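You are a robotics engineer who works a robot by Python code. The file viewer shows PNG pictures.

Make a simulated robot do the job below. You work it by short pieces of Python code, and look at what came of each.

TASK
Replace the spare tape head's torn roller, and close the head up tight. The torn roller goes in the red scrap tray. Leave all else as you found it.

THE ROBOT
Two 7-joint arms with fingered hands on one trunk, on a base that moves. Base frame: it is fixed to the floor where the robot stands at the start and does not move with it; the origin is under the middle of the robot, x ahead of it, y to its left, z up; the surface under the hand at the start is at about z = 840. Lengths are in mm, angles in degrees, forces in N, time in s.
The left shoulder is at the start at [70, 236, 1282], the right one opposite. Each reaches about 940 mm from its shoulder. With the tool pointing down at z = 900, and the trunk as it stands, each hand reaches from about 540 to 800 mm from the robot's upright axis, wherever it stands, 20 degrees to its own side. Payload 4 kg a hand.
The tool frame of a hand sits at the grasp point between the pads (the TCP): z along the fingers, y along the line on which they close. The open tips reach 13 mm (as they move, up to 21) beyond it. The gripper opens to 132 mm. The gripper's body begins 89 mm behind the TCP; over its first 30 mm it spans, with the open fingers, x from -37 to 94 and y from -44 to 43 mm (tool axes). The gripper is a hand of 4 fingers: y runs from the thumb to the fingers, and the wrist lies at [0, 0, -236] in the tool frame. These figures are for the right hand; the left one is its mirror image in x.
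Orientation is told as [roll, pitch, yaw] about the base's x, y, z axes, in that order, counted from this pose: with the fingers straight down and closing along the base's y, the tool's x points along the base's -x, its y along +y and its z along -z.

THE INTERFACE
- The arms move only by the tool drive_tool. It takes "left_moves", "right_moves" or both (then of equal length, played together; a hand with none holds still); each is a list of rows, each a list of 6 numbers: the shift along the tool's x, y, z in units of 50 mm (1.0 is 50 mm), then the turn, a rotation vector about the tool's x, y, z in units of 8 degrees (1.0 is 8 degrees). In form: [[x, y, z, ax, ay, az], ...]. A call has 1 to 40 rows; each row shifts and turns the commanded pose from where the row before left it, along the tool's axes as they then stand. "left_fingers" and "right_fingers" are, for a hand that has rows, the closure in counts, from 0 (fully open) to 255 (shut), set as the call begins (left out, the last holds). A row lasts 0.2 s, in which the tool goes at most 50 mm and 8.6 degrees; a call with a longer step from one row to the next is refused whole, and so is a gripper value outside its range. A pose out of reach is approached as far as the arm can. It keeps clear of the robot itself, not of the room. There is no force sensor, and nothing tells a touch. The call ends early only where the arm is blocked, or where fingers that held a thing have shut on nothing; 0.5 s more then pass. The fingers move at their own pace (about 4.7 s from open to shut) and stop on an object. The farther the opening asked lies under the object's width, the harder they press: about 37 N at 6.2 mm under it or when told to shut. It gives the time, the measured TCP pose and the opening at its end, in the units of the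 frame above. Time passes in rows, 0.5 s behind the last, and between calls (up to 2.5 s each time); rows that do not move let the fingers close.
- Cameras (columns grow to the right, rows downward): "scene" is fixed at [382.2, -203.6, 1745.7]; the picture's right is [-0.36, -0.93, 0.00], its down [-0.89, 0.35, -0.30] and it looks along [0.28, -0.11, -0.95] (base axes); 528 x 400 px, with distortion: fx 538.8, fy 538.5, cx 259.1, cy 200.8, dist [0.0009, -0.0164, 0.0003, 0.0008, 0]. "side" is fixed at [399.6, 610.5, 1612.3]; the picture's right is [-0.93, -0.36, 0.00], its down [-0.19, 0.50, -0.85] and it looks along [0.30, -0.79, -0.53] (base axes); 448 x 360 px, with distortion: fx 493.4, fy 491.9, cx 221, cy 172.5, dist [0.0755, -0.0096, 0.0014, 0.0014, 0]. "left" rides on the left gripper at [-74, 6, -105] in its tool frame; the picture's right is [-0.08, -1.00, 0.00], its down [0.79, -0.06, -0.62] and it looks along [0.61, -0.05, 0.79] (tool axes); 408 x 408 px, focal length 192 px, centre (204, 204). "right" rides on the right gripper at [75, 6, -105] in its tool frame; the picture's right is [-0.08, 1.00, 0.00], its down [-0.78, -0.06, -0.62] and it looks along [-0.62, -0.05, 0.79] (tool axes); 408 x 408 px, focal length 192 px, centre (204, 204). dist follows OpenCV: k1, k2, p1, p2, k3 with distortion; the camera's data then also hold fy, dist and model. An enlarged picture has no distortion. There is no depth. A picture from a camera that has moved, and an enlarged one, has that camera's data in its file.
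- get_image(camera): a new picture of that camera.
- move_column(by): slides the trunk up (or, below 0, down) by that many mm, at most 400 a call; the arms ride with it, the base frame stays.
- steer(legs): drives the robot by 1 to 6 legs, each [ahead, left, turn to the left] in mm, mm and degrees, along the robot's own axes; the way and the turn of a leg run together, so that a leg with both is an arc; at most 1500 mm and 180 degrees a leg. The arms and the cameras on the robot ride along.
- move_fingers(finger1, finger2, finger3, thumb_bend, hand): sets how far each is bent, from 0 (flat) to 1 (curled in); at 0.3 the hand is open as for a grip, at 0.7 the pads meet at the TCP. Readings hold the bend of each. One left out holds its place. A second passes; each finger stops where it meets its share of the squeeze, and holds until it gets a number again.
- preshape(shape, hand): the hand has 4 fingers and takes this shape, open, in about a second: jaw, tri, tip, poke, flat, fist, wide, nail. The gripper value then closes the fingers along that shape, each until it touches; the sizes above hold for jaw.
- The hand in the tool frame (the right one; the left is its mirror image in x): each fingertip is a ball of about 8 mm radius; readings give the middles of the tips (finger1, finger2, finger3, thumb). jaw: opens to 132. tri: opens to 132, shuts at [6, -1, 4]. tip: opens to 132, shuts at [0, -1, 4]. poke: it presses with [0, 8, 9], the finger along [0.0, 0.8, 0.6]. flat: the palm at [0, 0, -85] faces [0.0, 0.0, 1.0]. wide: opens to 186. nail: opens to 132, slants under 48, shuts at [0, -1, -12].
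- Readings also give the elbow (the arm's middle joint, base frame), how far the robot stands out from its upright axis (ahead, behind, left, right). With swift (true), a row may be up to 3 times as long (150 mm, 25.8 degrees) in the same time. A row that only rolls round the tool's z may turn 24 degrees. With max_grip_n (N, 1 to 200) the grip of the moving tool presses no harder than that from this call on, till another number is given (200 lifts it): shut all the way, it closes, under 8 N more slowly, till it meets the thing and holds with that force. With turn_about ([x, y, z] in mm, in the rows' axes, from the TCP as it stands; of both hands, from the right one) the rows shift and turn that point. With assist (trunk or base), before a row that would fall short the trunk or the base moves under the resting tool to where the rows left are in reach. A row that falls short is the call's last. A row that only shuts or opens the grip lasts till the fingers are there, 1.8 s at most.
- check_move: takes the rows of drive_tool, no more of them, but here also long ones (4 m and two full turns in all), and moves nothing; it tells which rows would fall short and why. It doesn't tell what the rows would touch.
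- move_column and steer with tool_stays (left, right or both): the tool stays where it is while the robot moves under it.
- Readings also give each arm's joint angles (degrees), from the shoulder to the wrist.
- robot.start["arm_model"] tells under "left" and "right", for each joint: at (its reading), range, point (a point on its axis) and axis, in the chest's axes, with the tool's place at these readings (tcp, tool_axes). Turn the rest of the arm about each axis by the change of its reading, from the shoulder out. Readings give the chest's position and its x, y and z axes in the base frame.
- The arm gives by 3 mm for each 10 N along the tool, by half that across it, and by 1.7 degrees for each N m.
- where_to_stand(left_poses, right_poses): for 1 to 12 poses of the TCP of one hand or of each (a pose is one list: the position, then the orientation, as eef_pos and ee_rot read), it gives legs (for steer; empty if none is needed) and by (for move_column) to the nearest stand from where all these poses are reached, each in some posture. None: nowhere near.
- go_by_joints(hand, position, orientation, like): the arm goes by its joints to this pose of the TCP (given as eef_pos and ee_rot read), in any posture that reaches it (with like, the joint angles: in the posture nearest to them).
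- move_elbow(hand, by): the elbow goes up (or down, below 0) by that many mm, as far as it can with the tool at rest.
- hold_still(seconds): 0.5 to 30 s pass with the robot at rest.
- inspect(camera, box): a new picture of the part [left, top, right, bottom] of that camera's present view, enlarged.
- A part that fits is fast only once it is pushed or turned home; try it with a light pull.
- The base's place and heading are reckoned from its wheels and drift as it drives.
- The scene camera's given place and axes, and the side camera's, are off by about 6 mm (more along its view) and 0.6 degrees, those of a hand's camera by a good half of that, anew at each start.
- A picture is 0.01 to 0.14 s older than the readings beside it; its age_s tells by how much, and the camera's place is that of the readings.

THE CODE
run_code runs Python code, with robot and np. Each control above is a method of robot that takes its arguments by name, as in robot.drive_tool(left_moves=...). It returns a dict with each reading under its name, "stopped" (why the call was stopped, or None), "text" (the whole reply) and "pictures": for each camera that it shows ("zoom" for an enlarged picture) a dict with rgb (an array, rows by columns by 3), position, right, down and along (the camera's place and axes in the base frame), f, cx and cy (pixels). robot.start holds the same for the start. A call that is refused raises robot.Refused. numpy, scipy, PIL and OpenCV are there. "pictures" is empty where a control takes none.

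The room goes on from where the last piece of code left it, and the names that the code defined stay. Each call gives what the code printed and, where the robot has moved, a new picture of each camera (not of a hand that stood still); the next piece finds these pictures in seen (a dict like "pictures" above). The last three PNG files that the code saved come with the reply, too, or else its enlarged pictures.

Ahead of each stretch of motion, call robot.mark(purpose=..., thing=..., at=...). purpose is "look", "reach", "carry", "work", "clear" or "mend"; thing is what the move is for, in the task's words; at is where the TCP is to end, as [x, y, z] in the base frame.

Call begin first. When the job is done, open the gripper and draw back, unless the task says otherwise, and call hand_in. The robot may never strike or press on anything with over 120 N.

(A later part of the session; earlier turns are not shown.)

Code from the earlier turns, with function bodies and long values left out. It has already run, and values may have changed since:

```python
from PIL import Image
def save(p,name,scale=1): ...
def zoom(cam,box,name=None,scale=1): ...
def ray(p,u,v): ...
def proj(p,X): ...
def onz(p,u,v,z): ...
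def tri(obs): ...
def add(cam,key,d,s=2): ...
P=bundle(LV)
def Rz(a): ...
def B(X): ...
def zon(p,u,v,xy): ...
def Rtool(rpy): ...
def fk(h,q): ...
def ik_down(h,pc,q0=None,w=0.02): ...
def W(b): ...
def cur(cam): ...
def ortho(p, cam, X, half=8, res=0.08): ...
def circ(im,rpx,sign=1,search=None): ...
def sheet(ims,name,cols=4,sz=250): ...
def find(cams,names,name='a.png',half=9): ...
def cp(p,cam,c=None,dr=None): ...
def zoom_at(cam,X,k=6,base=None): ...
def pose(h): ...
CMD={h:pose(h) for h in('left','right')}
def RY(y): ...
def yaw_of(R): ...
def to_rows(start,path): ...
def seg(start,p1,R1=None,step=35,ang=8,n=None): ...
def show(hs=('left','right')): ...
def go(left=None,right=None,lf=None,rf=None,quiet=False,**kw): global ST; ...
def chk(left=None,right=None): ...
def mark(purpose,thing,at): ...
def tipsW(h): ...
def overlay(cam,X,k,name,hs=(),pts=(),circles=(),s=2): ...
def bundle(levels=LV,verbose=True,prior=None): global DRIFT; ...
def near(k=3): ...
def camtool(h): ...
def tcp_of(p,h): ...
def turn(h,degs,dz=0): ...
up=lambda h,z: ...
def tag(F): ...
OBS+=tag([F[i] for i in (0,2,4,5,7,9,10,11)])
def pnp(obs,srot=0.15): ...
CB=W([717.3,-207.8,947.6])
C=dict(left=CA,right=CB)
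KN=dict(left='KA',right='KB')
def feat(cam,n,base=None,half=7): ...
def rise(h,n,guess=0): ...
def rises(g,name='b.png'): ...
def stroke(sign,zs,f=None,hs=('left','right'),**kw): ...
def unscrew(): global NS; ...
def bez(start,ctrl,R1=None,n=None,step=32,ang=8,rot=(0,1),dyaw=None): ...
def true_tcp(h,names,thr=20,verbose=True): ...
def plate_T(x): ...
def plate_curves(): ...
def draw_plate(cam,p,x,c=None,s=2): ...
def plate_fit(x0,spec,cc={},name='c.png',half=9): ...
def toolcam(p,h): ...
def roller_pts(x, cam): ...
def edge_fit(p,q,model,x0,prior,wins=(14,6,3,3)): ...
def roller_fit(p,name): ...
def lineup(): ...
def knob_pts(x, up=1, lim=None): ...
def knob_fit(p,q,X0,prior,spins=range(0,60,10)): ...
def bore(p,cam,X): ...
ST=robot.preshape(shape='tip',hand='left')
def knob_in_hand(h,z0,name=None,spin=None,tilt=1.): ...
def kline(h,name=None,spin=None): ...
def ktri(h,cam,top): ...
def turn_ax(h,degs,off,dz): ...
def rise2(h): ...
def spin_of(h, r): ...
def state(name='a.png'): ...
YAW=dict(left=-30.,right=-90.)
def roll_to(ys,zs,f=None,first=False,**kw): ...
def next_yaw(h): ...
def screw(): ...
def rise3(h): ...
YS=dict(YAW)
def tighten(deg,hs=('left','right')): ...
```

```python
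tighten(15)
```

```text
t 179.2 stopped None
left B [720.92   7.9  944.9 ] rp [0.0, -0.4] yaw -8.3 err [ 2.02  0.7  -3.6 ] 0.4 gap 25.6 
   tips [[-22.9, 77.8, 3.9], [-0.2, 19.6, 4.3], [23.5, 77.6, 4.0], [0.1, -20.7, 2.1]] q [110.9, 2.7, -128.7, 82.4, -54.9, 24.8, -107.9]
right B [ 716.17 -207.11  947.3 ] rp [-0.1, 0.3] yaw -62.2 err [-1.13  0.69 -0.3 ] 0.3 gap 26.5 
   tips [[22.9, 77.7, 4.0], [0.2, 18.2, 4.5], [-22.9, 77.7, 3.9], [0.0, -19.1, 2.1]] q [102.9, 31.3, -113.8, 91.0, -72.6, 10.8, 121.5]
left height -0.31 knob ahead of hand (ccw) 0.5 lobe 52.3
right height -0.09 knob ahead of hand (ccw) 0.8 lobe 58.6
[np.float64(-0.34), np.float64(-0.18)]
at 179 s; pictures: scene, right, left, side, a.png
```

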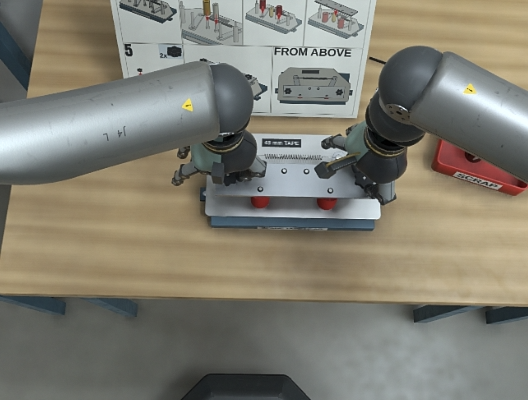

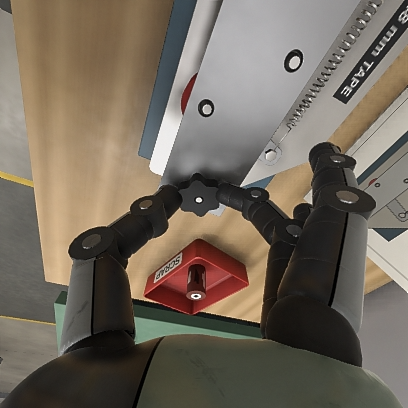

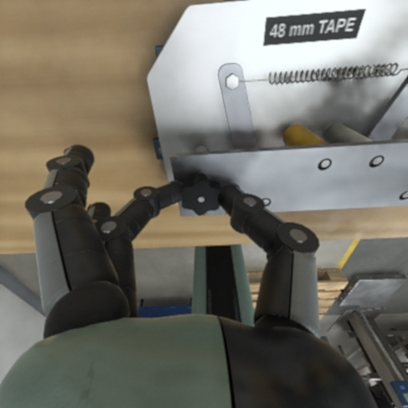

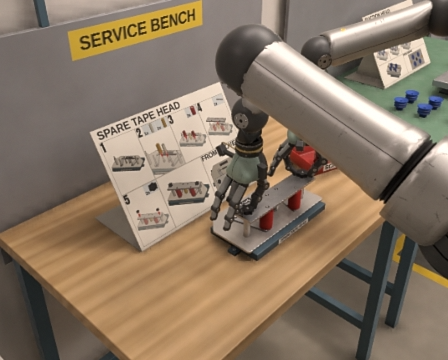

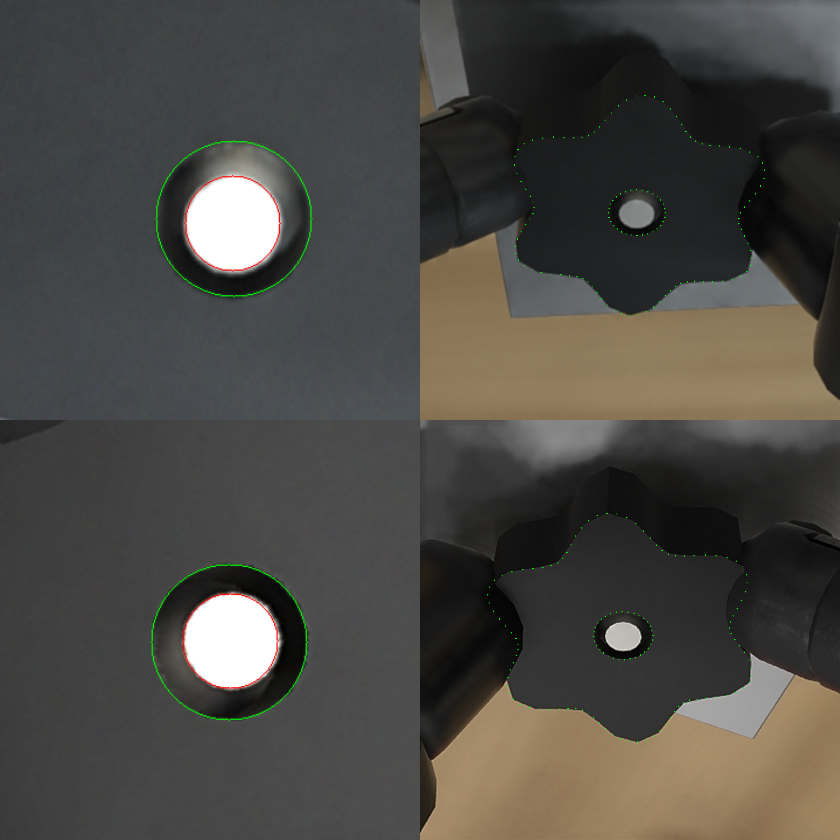

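```python
tighten(20)
```

```text
t 180.3 stopped None
left B [720.99   6.95 946.  ] rp [0.4, -0.2] yaw -28.2 err [ 2.09 -0.25 -2.5 ] 0.6 gap 25.6 
   tips [[-22.9, 77.8, 3.9], [-0.2, 19.6, 4.3], [23.5, 77.6, 4.0], [0.1, -20.7, 2.1]] q [110.9, 2.5, -128.5, 82.3, -55.2, 24.7, -127.7]
right B [ 716.16 -206.57  947.4 ] rp [-0.1, 0.2] yaw -82.4 err [-1.14  1.23 -0.2 ] 0.2 gap 26.5 
   tips [[22.9, 77.7, 4.0], [0.2, 18.2, 4.5], [-22.9, 77.7, 3.9], [0.0, -19.1, 2.1]] q [103.6, 31.0, -114.8, 91.3, -71.8, 11.1, 141.9]
left height -0.42 knob ahead of hand (ccw) 1.7 lobe 33.6
right height -0.17 knob ahead of hand (ccw) 1.6 lobe 39.5
[np.float64(-0.22), np.float64(-0.23)]
at 180 s; pictures: scene, right, left, side, a.png
```

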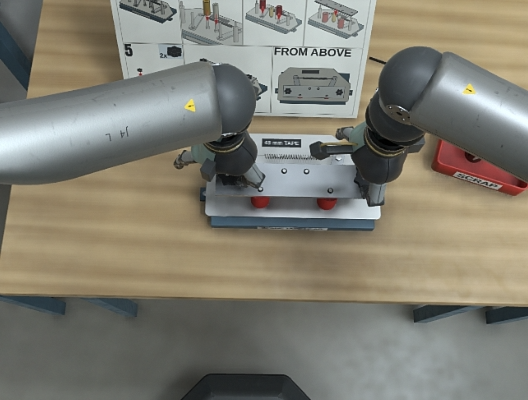

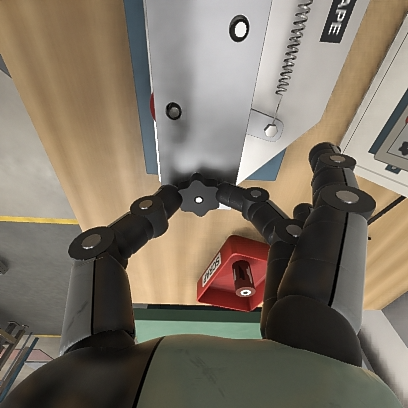

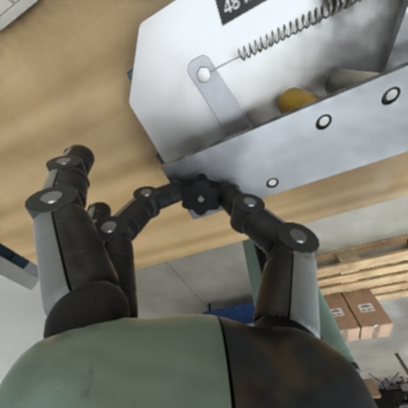

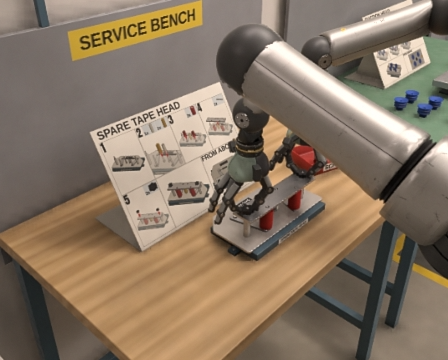

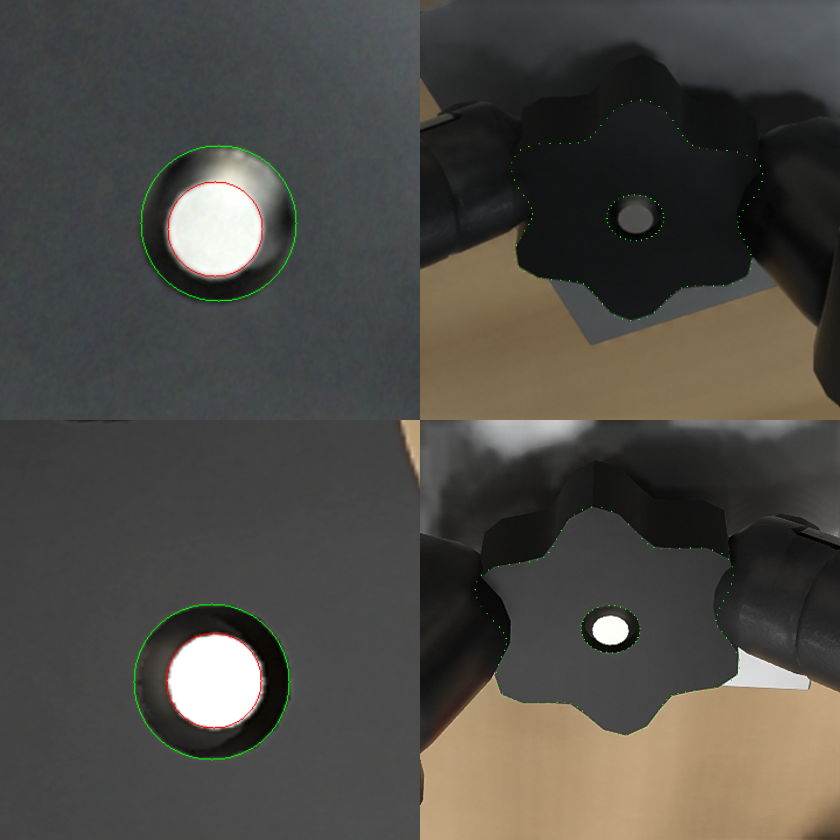

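```python
tighten(15)
```

```text
t 181.3 stopped None
left B [718.15   8.06 946.  ] rp [0.0, 0.1] yaw -42.8 err [-0.75  0.86 -2.5 ] 0.9 gap 25.6 
   tips [[-22.9, 77.8, 3.9], [-0.2, 19.6, 4.3], [23.5, 77.6, 4.0], [0.1, -20.7, 2.1]] q [112.4, 1.6, -131.1, 83.0, -52.1, 26.6, -140.8]
right B [ 717.55 -206.    947.  ] rp [-0.1, 0.2] yaw -96.8 err [ 0.25  1.8  -0.6 ] 0.8 gap 26.3 
   tips [[22.9, 77.7, 4.0], [0.2, 18.2, 4.5], [-22.9, 77.7, 3.9], [0.0, -19.1, 2.1]] q [102.8, 31.2, -113.4, 90.8, -72.9, 10.6, 155.9]
left height -0.42 knob ahead of hand (ccw) 9.4 lobe 26.4
right height -0.2 knob ahead of hand (ccw) 3.4 lobe 26.5
[np.float64(-0.26), np.float64(-0.23)]
at 181 s; pictures: scene, right, left, side, a.png
```

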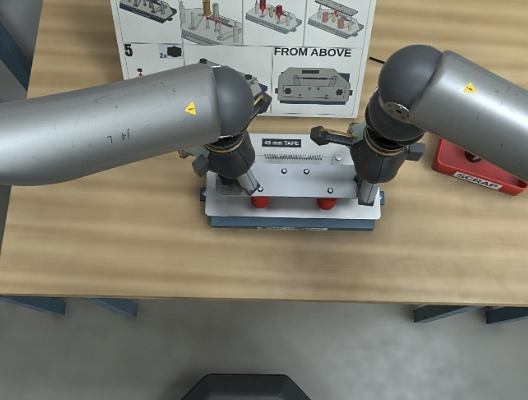

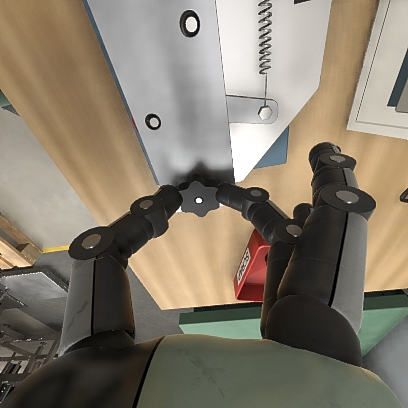

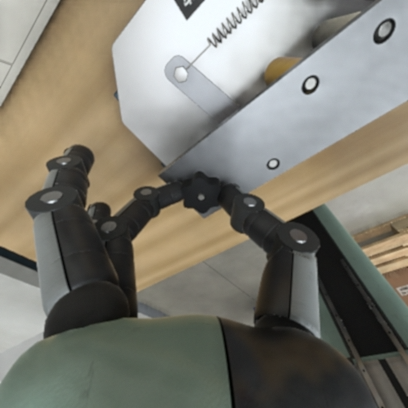

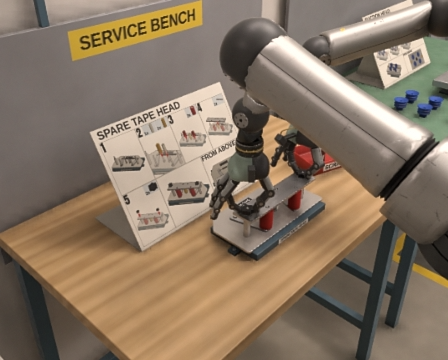

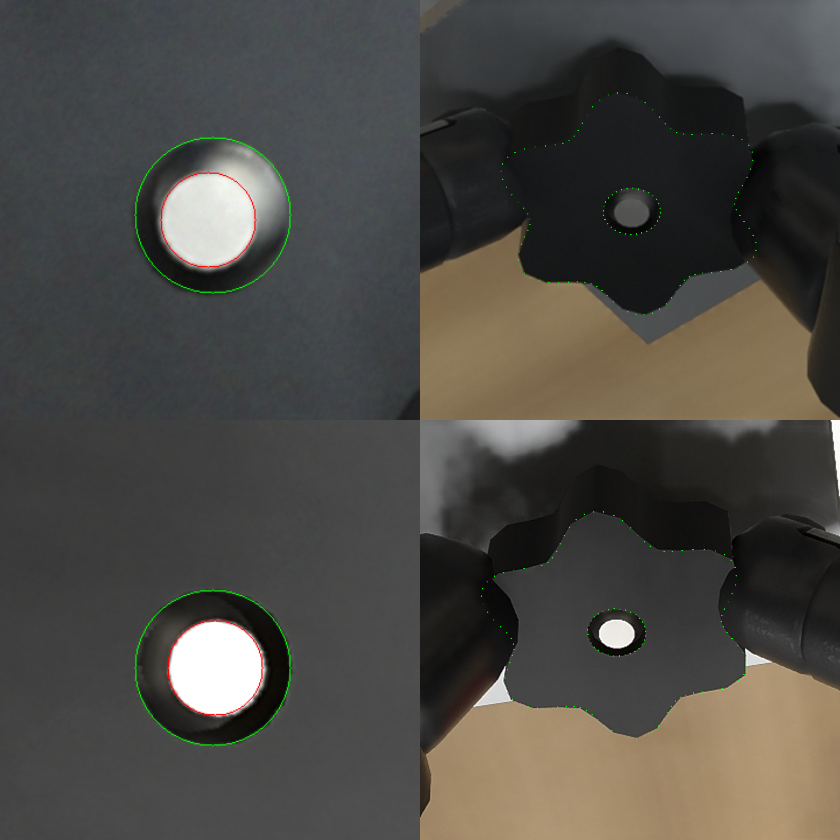

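```python
tighten(5,('right',))
```

```text
t 181.9 stopped None
right B [ 717.65 -205.74  947.  ] rp [0.1, 0.3] yaw -102.2 err [ 0.35  2.06 -0.6 ] 0.3 gap 26.3 
   tips [[22.9, 77.7, 4.0], [0.2, 18.2, 4.5], [-22.9, 77.7, 3.9], [0.0, -19.1, 2.1]] q [102.2, 31.4, -112.4, 90.8, -73.5, 10.0, 161.2]
left height -0.42 knob ahead of hand (ccw) 9.7 lobe 26.7
right height -0.2 knob ahead of hand (ccw) 4.5 lobe 22.5
[np.float64(-0.26), np.float64(-0.28)]
at 182 s; pictures: scene, right, side, a.png
```

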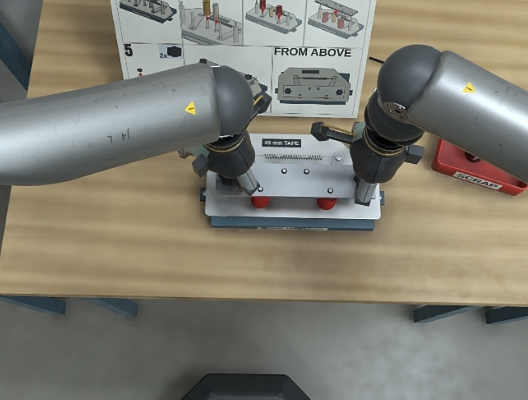

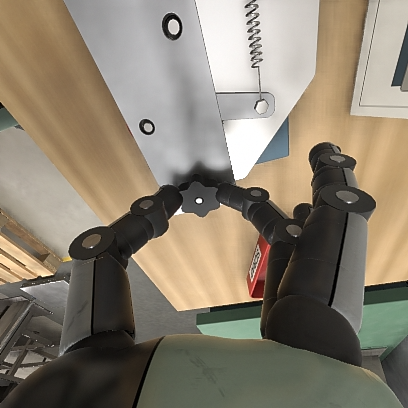

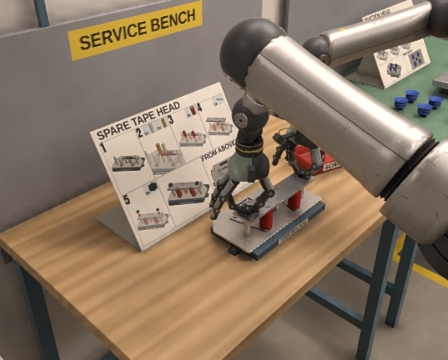

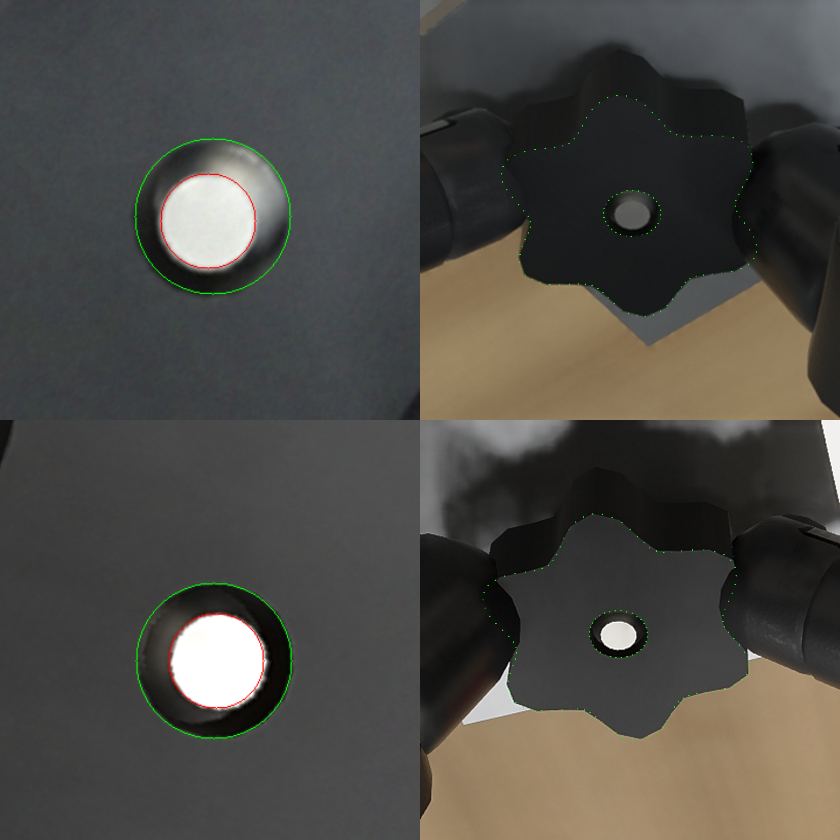

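```python
go(left=turn('left',[-4,-4,-4]),right=turn('right',[-2.4,-2.3,-2.3]));YAW['left']-=12;YAW['right']-=7
state();print([round(rise3(h),2) for h in C]);print([l for l in ST['text'].split('\n') if 'allow' in l])
```

```text
t 183.4 stopped None
left B [719.3    6.58 945.7 ] rp [0.2, -0.2] yaw -55.0 err [ 0.4  -0.62 -2.8 ] 0.7 gap 25.1 
   tips [[-22.9, 77.8, 3.9], [-0.2, 19.6, 4.3], [23.5, 77.6, 4.0], [0.1, -20.7, 2.1]] q [113.8, 0.9, -133.2, 84.0, -49.2, 27.4, -151.0]
right B [ 718.32 -205.25  946.3 ] rp [0.1, 0.0] yaw -108.9 err [ 1.02  2.55 -1.3 ] 0.7 gap 26.3 
   tips [[22.9, 77.7, 4.0], [0.2, 18.2, 4.5], [-22.9, 77.7, 3.9], [0.0, -19.1, 2.1]] q [101.5, 31.7, -111.3, 90.8, -74.4, 9.2, 167.7]
left height -0.48 knob ahead of hand (ccw) 12.2 lobe 17.2
right height -0.28 knob ahead of hand (ccw) 5.4 lobe 16.4
[np.float64(-0.29), np.float64(-0.25)]
["left joints allow a turn about the tool's z of: [30.0, -340.0]", "right joints allow a turn about the tool's z of: [0.0, -350.0]"]
at 183 s; pictures: scene, right, left, side, a.png
```

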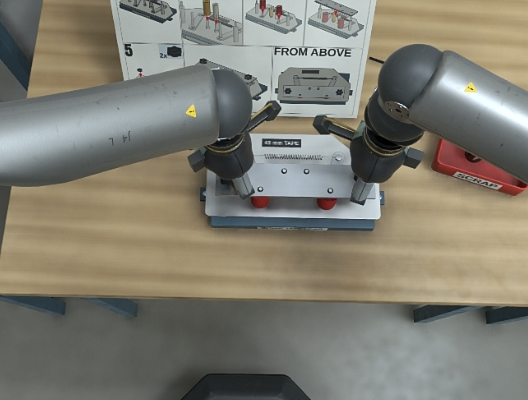

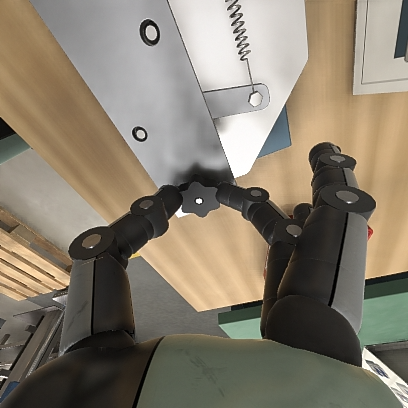

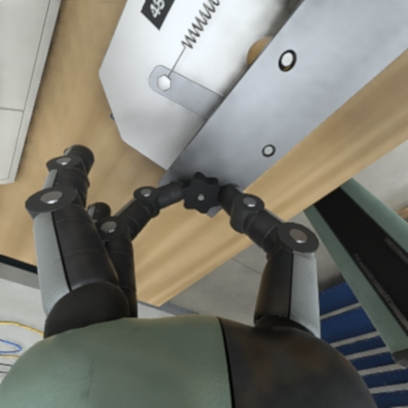

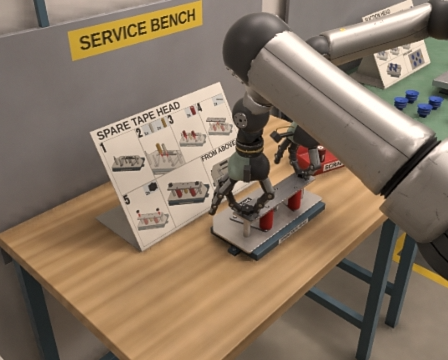

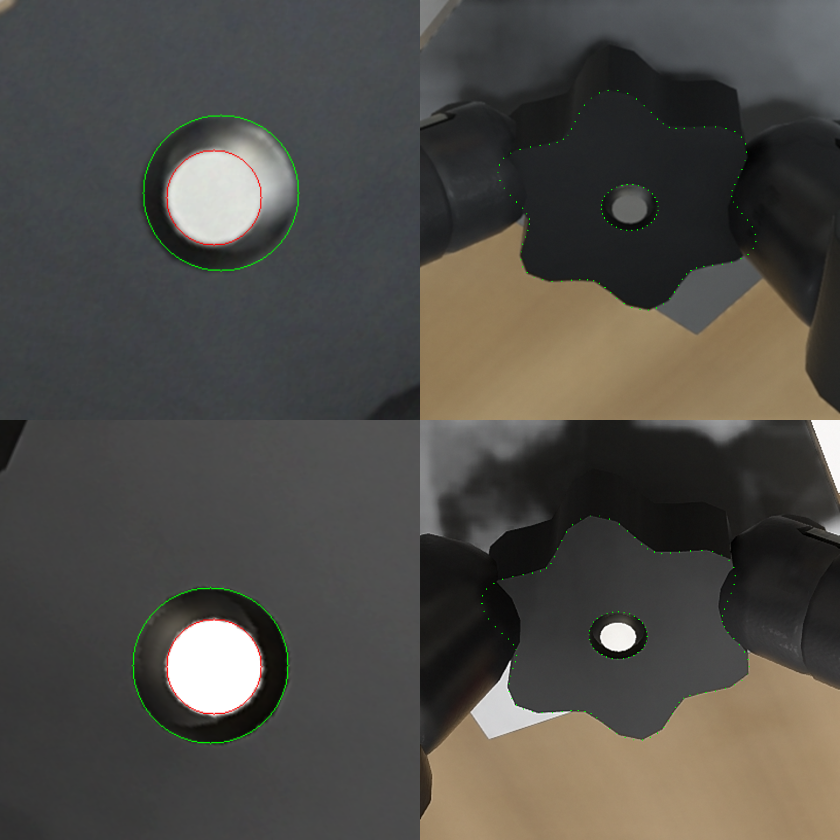

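```python
EL=W([610,200,1040]);ER=W([610,-360,1040])
mark('clear','knobs of the tape head',ER)
go(**{h:[CMD[h]]+seg(CMD[h],CMD[h][0]+[0,0,35],n=3) for h in C},lf=168,rf=168)
pl=bez(CMD['left'],[CMD['left'][0]+[0,0,55],EL],RY(-20),n=10);pr=bez(CMD['right'],[CMD['right'][0]+[0,0,55],ER],RY(-60),n=10)
r=robot.check_move(left_moves=to_rows(CMD['left'],pl),right_moves=to_rows(CMD['right'],pr));assert 'every row is in reach' in r['text'],r['text']
go(left=pl,right=pr,lf=0,rf=0)
x=plate_fit([0,0,0,0,0,0],dict(scene=['S1','S2','S3','S4']))
save(zoom('scene',[190,110,400,250]),'a.png',2);save(zoom('side',[205,165,345,270]),'b.png',2)
a=robot.start['pictures']['scene']['rgb'];b=cur('scene')['rgb'];Image.fromarray(np.hstack([a,b]).astype(np.uint8)).save('c.png')
```

```text
t 186.4 stopped None
left B [719.86   8.11 981.4 ] rp [0.0, -0.2] yaw -55.2 err [ 0.96  0.91 -2.1 ] 0.5 gap 44.2 
   tips [[-23.4, 102.7, -12.5], [-0.1, 31.8, 5.3], [22.6, 97.2, -8.0], [-0.8, -31.9, 3.5]] q [117.4, 1.7, -132.2, 84.8, -50.6, 30.5, -151.8]
right B [ 717.36 -207.37  984.4 ] rp [0.1, 0.0] yaw -109.4 err [0.06 0.43 1.8 ] 0.1 gap 46.9 
   tips [[22.6, 102.4, -11.9], [0.1, 31.8, 5.2], [-23.0, 99.8, -9.9], [0.1, -31.8, 3.1]] q [107.8, 31.1, -114.5, 92.2, -74.3, 14.2, 169.4]
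t 188.9 stopped None
left B [ 607.48  200.48 1037.7 ] rp [0.1, -0.1] yaw -19.9 err [-2.52  0.48 -2.3 ] 0.1 gap 131.5 
   tips [[-23.4, 102.7, -12.5], [-0.3, 73.2, 4.8], [22.9, 102.0, -11.5], [-0.4, -75.4, 2.7]] q [127.8, 40.3, -126.0, 120.2, -67.7, 19.1, -125.3]
right B [ 606.5  -359.11 1041.4 ] rp [0.1, 0.3] yaw -60.2 err [-3.5   0.89  1.4 ] -0.2 gap 131.9 
   tips [[22.6, 102.4, -11.9], [0.3, 73.7, 5.2], [-23.0, 99.8, -9.9], [0.5, -75.5, 4.2]] q [129.0, 59.4, -126.6, 115.7, -79.8, 16.1, 111.8]
plate [ahead,left,up, rot ahead,left,up] [-0.47  0.18 -0.78 -0.18 -0.19 -0.04] res [0.1 0.2 0.3 0.4]
at 189 s; pictures: scene, right, left, side, a.png, b.png, c.png
```

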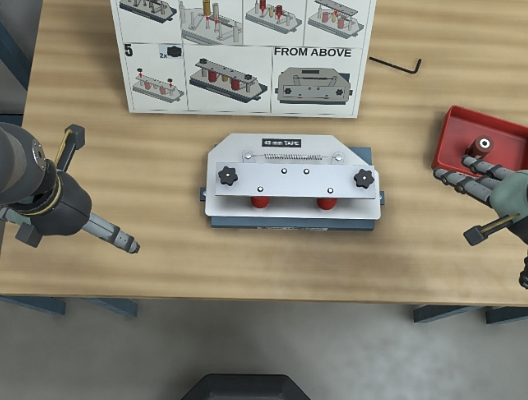

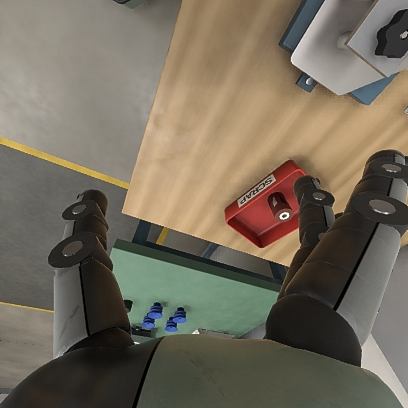

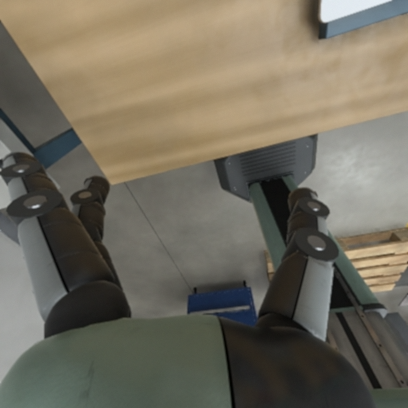

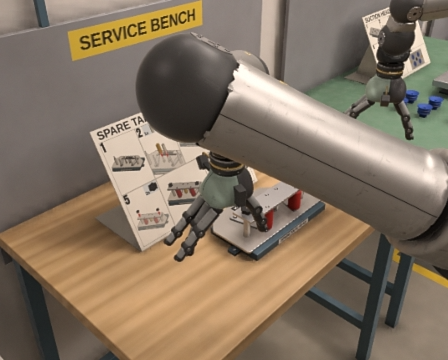

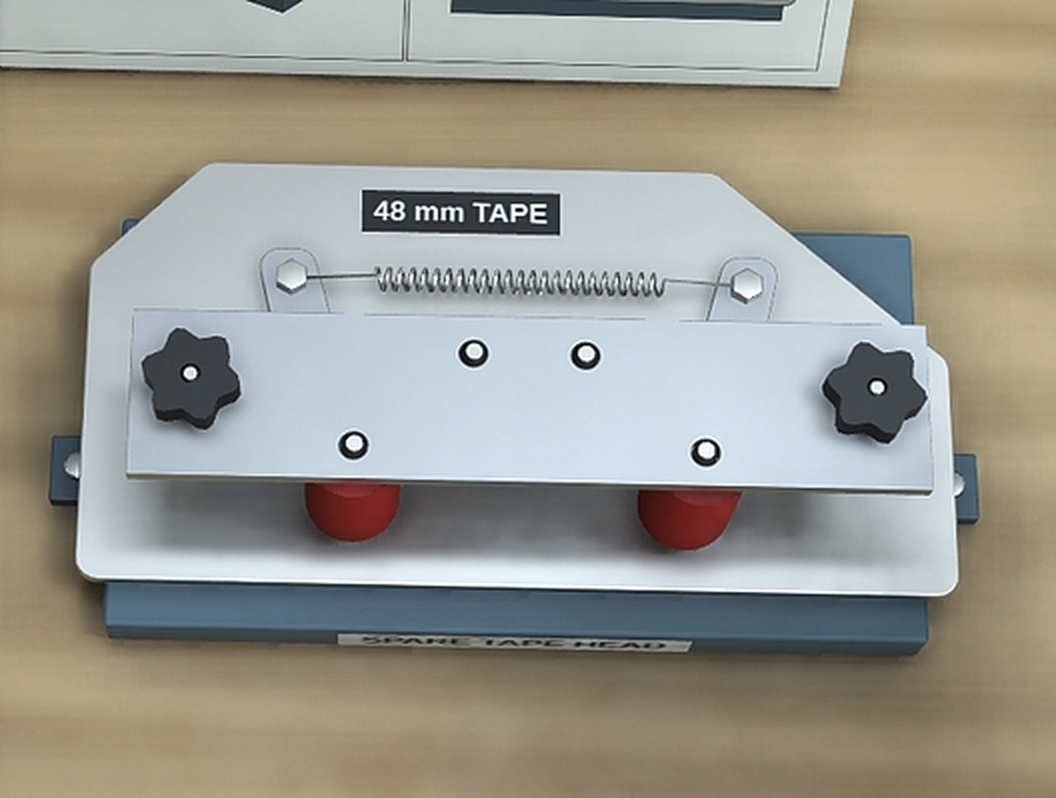

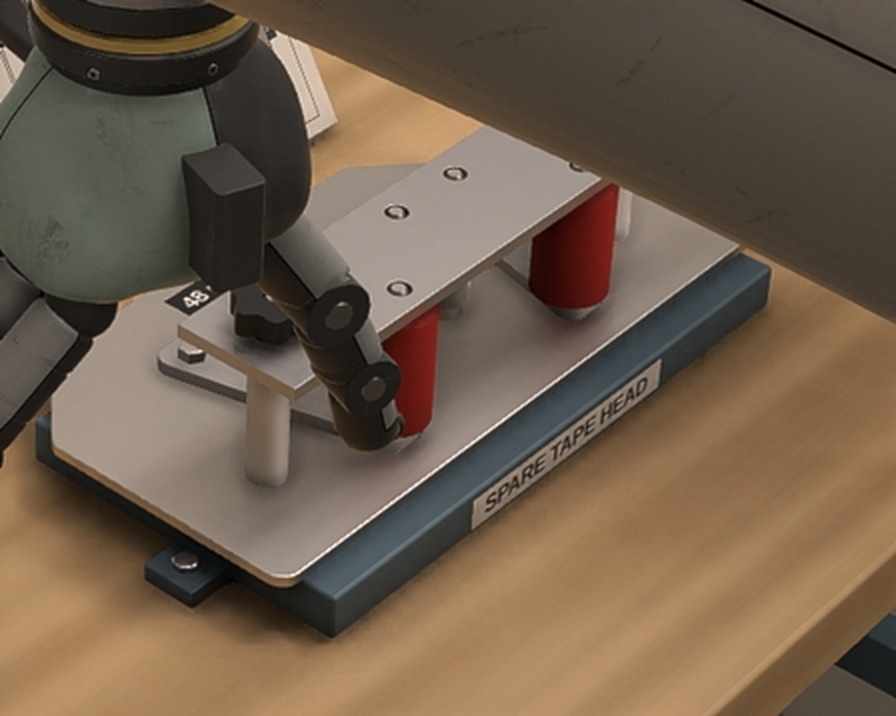

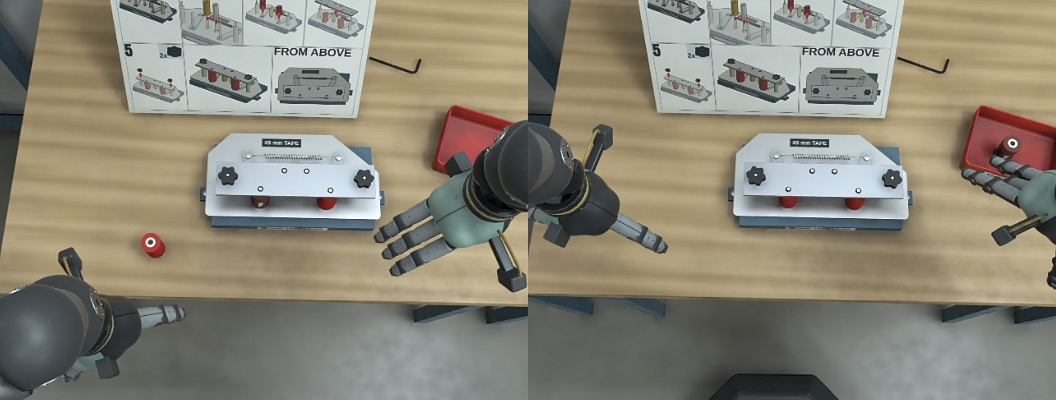

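Request:
hand_in()

```text
Handed in.
```

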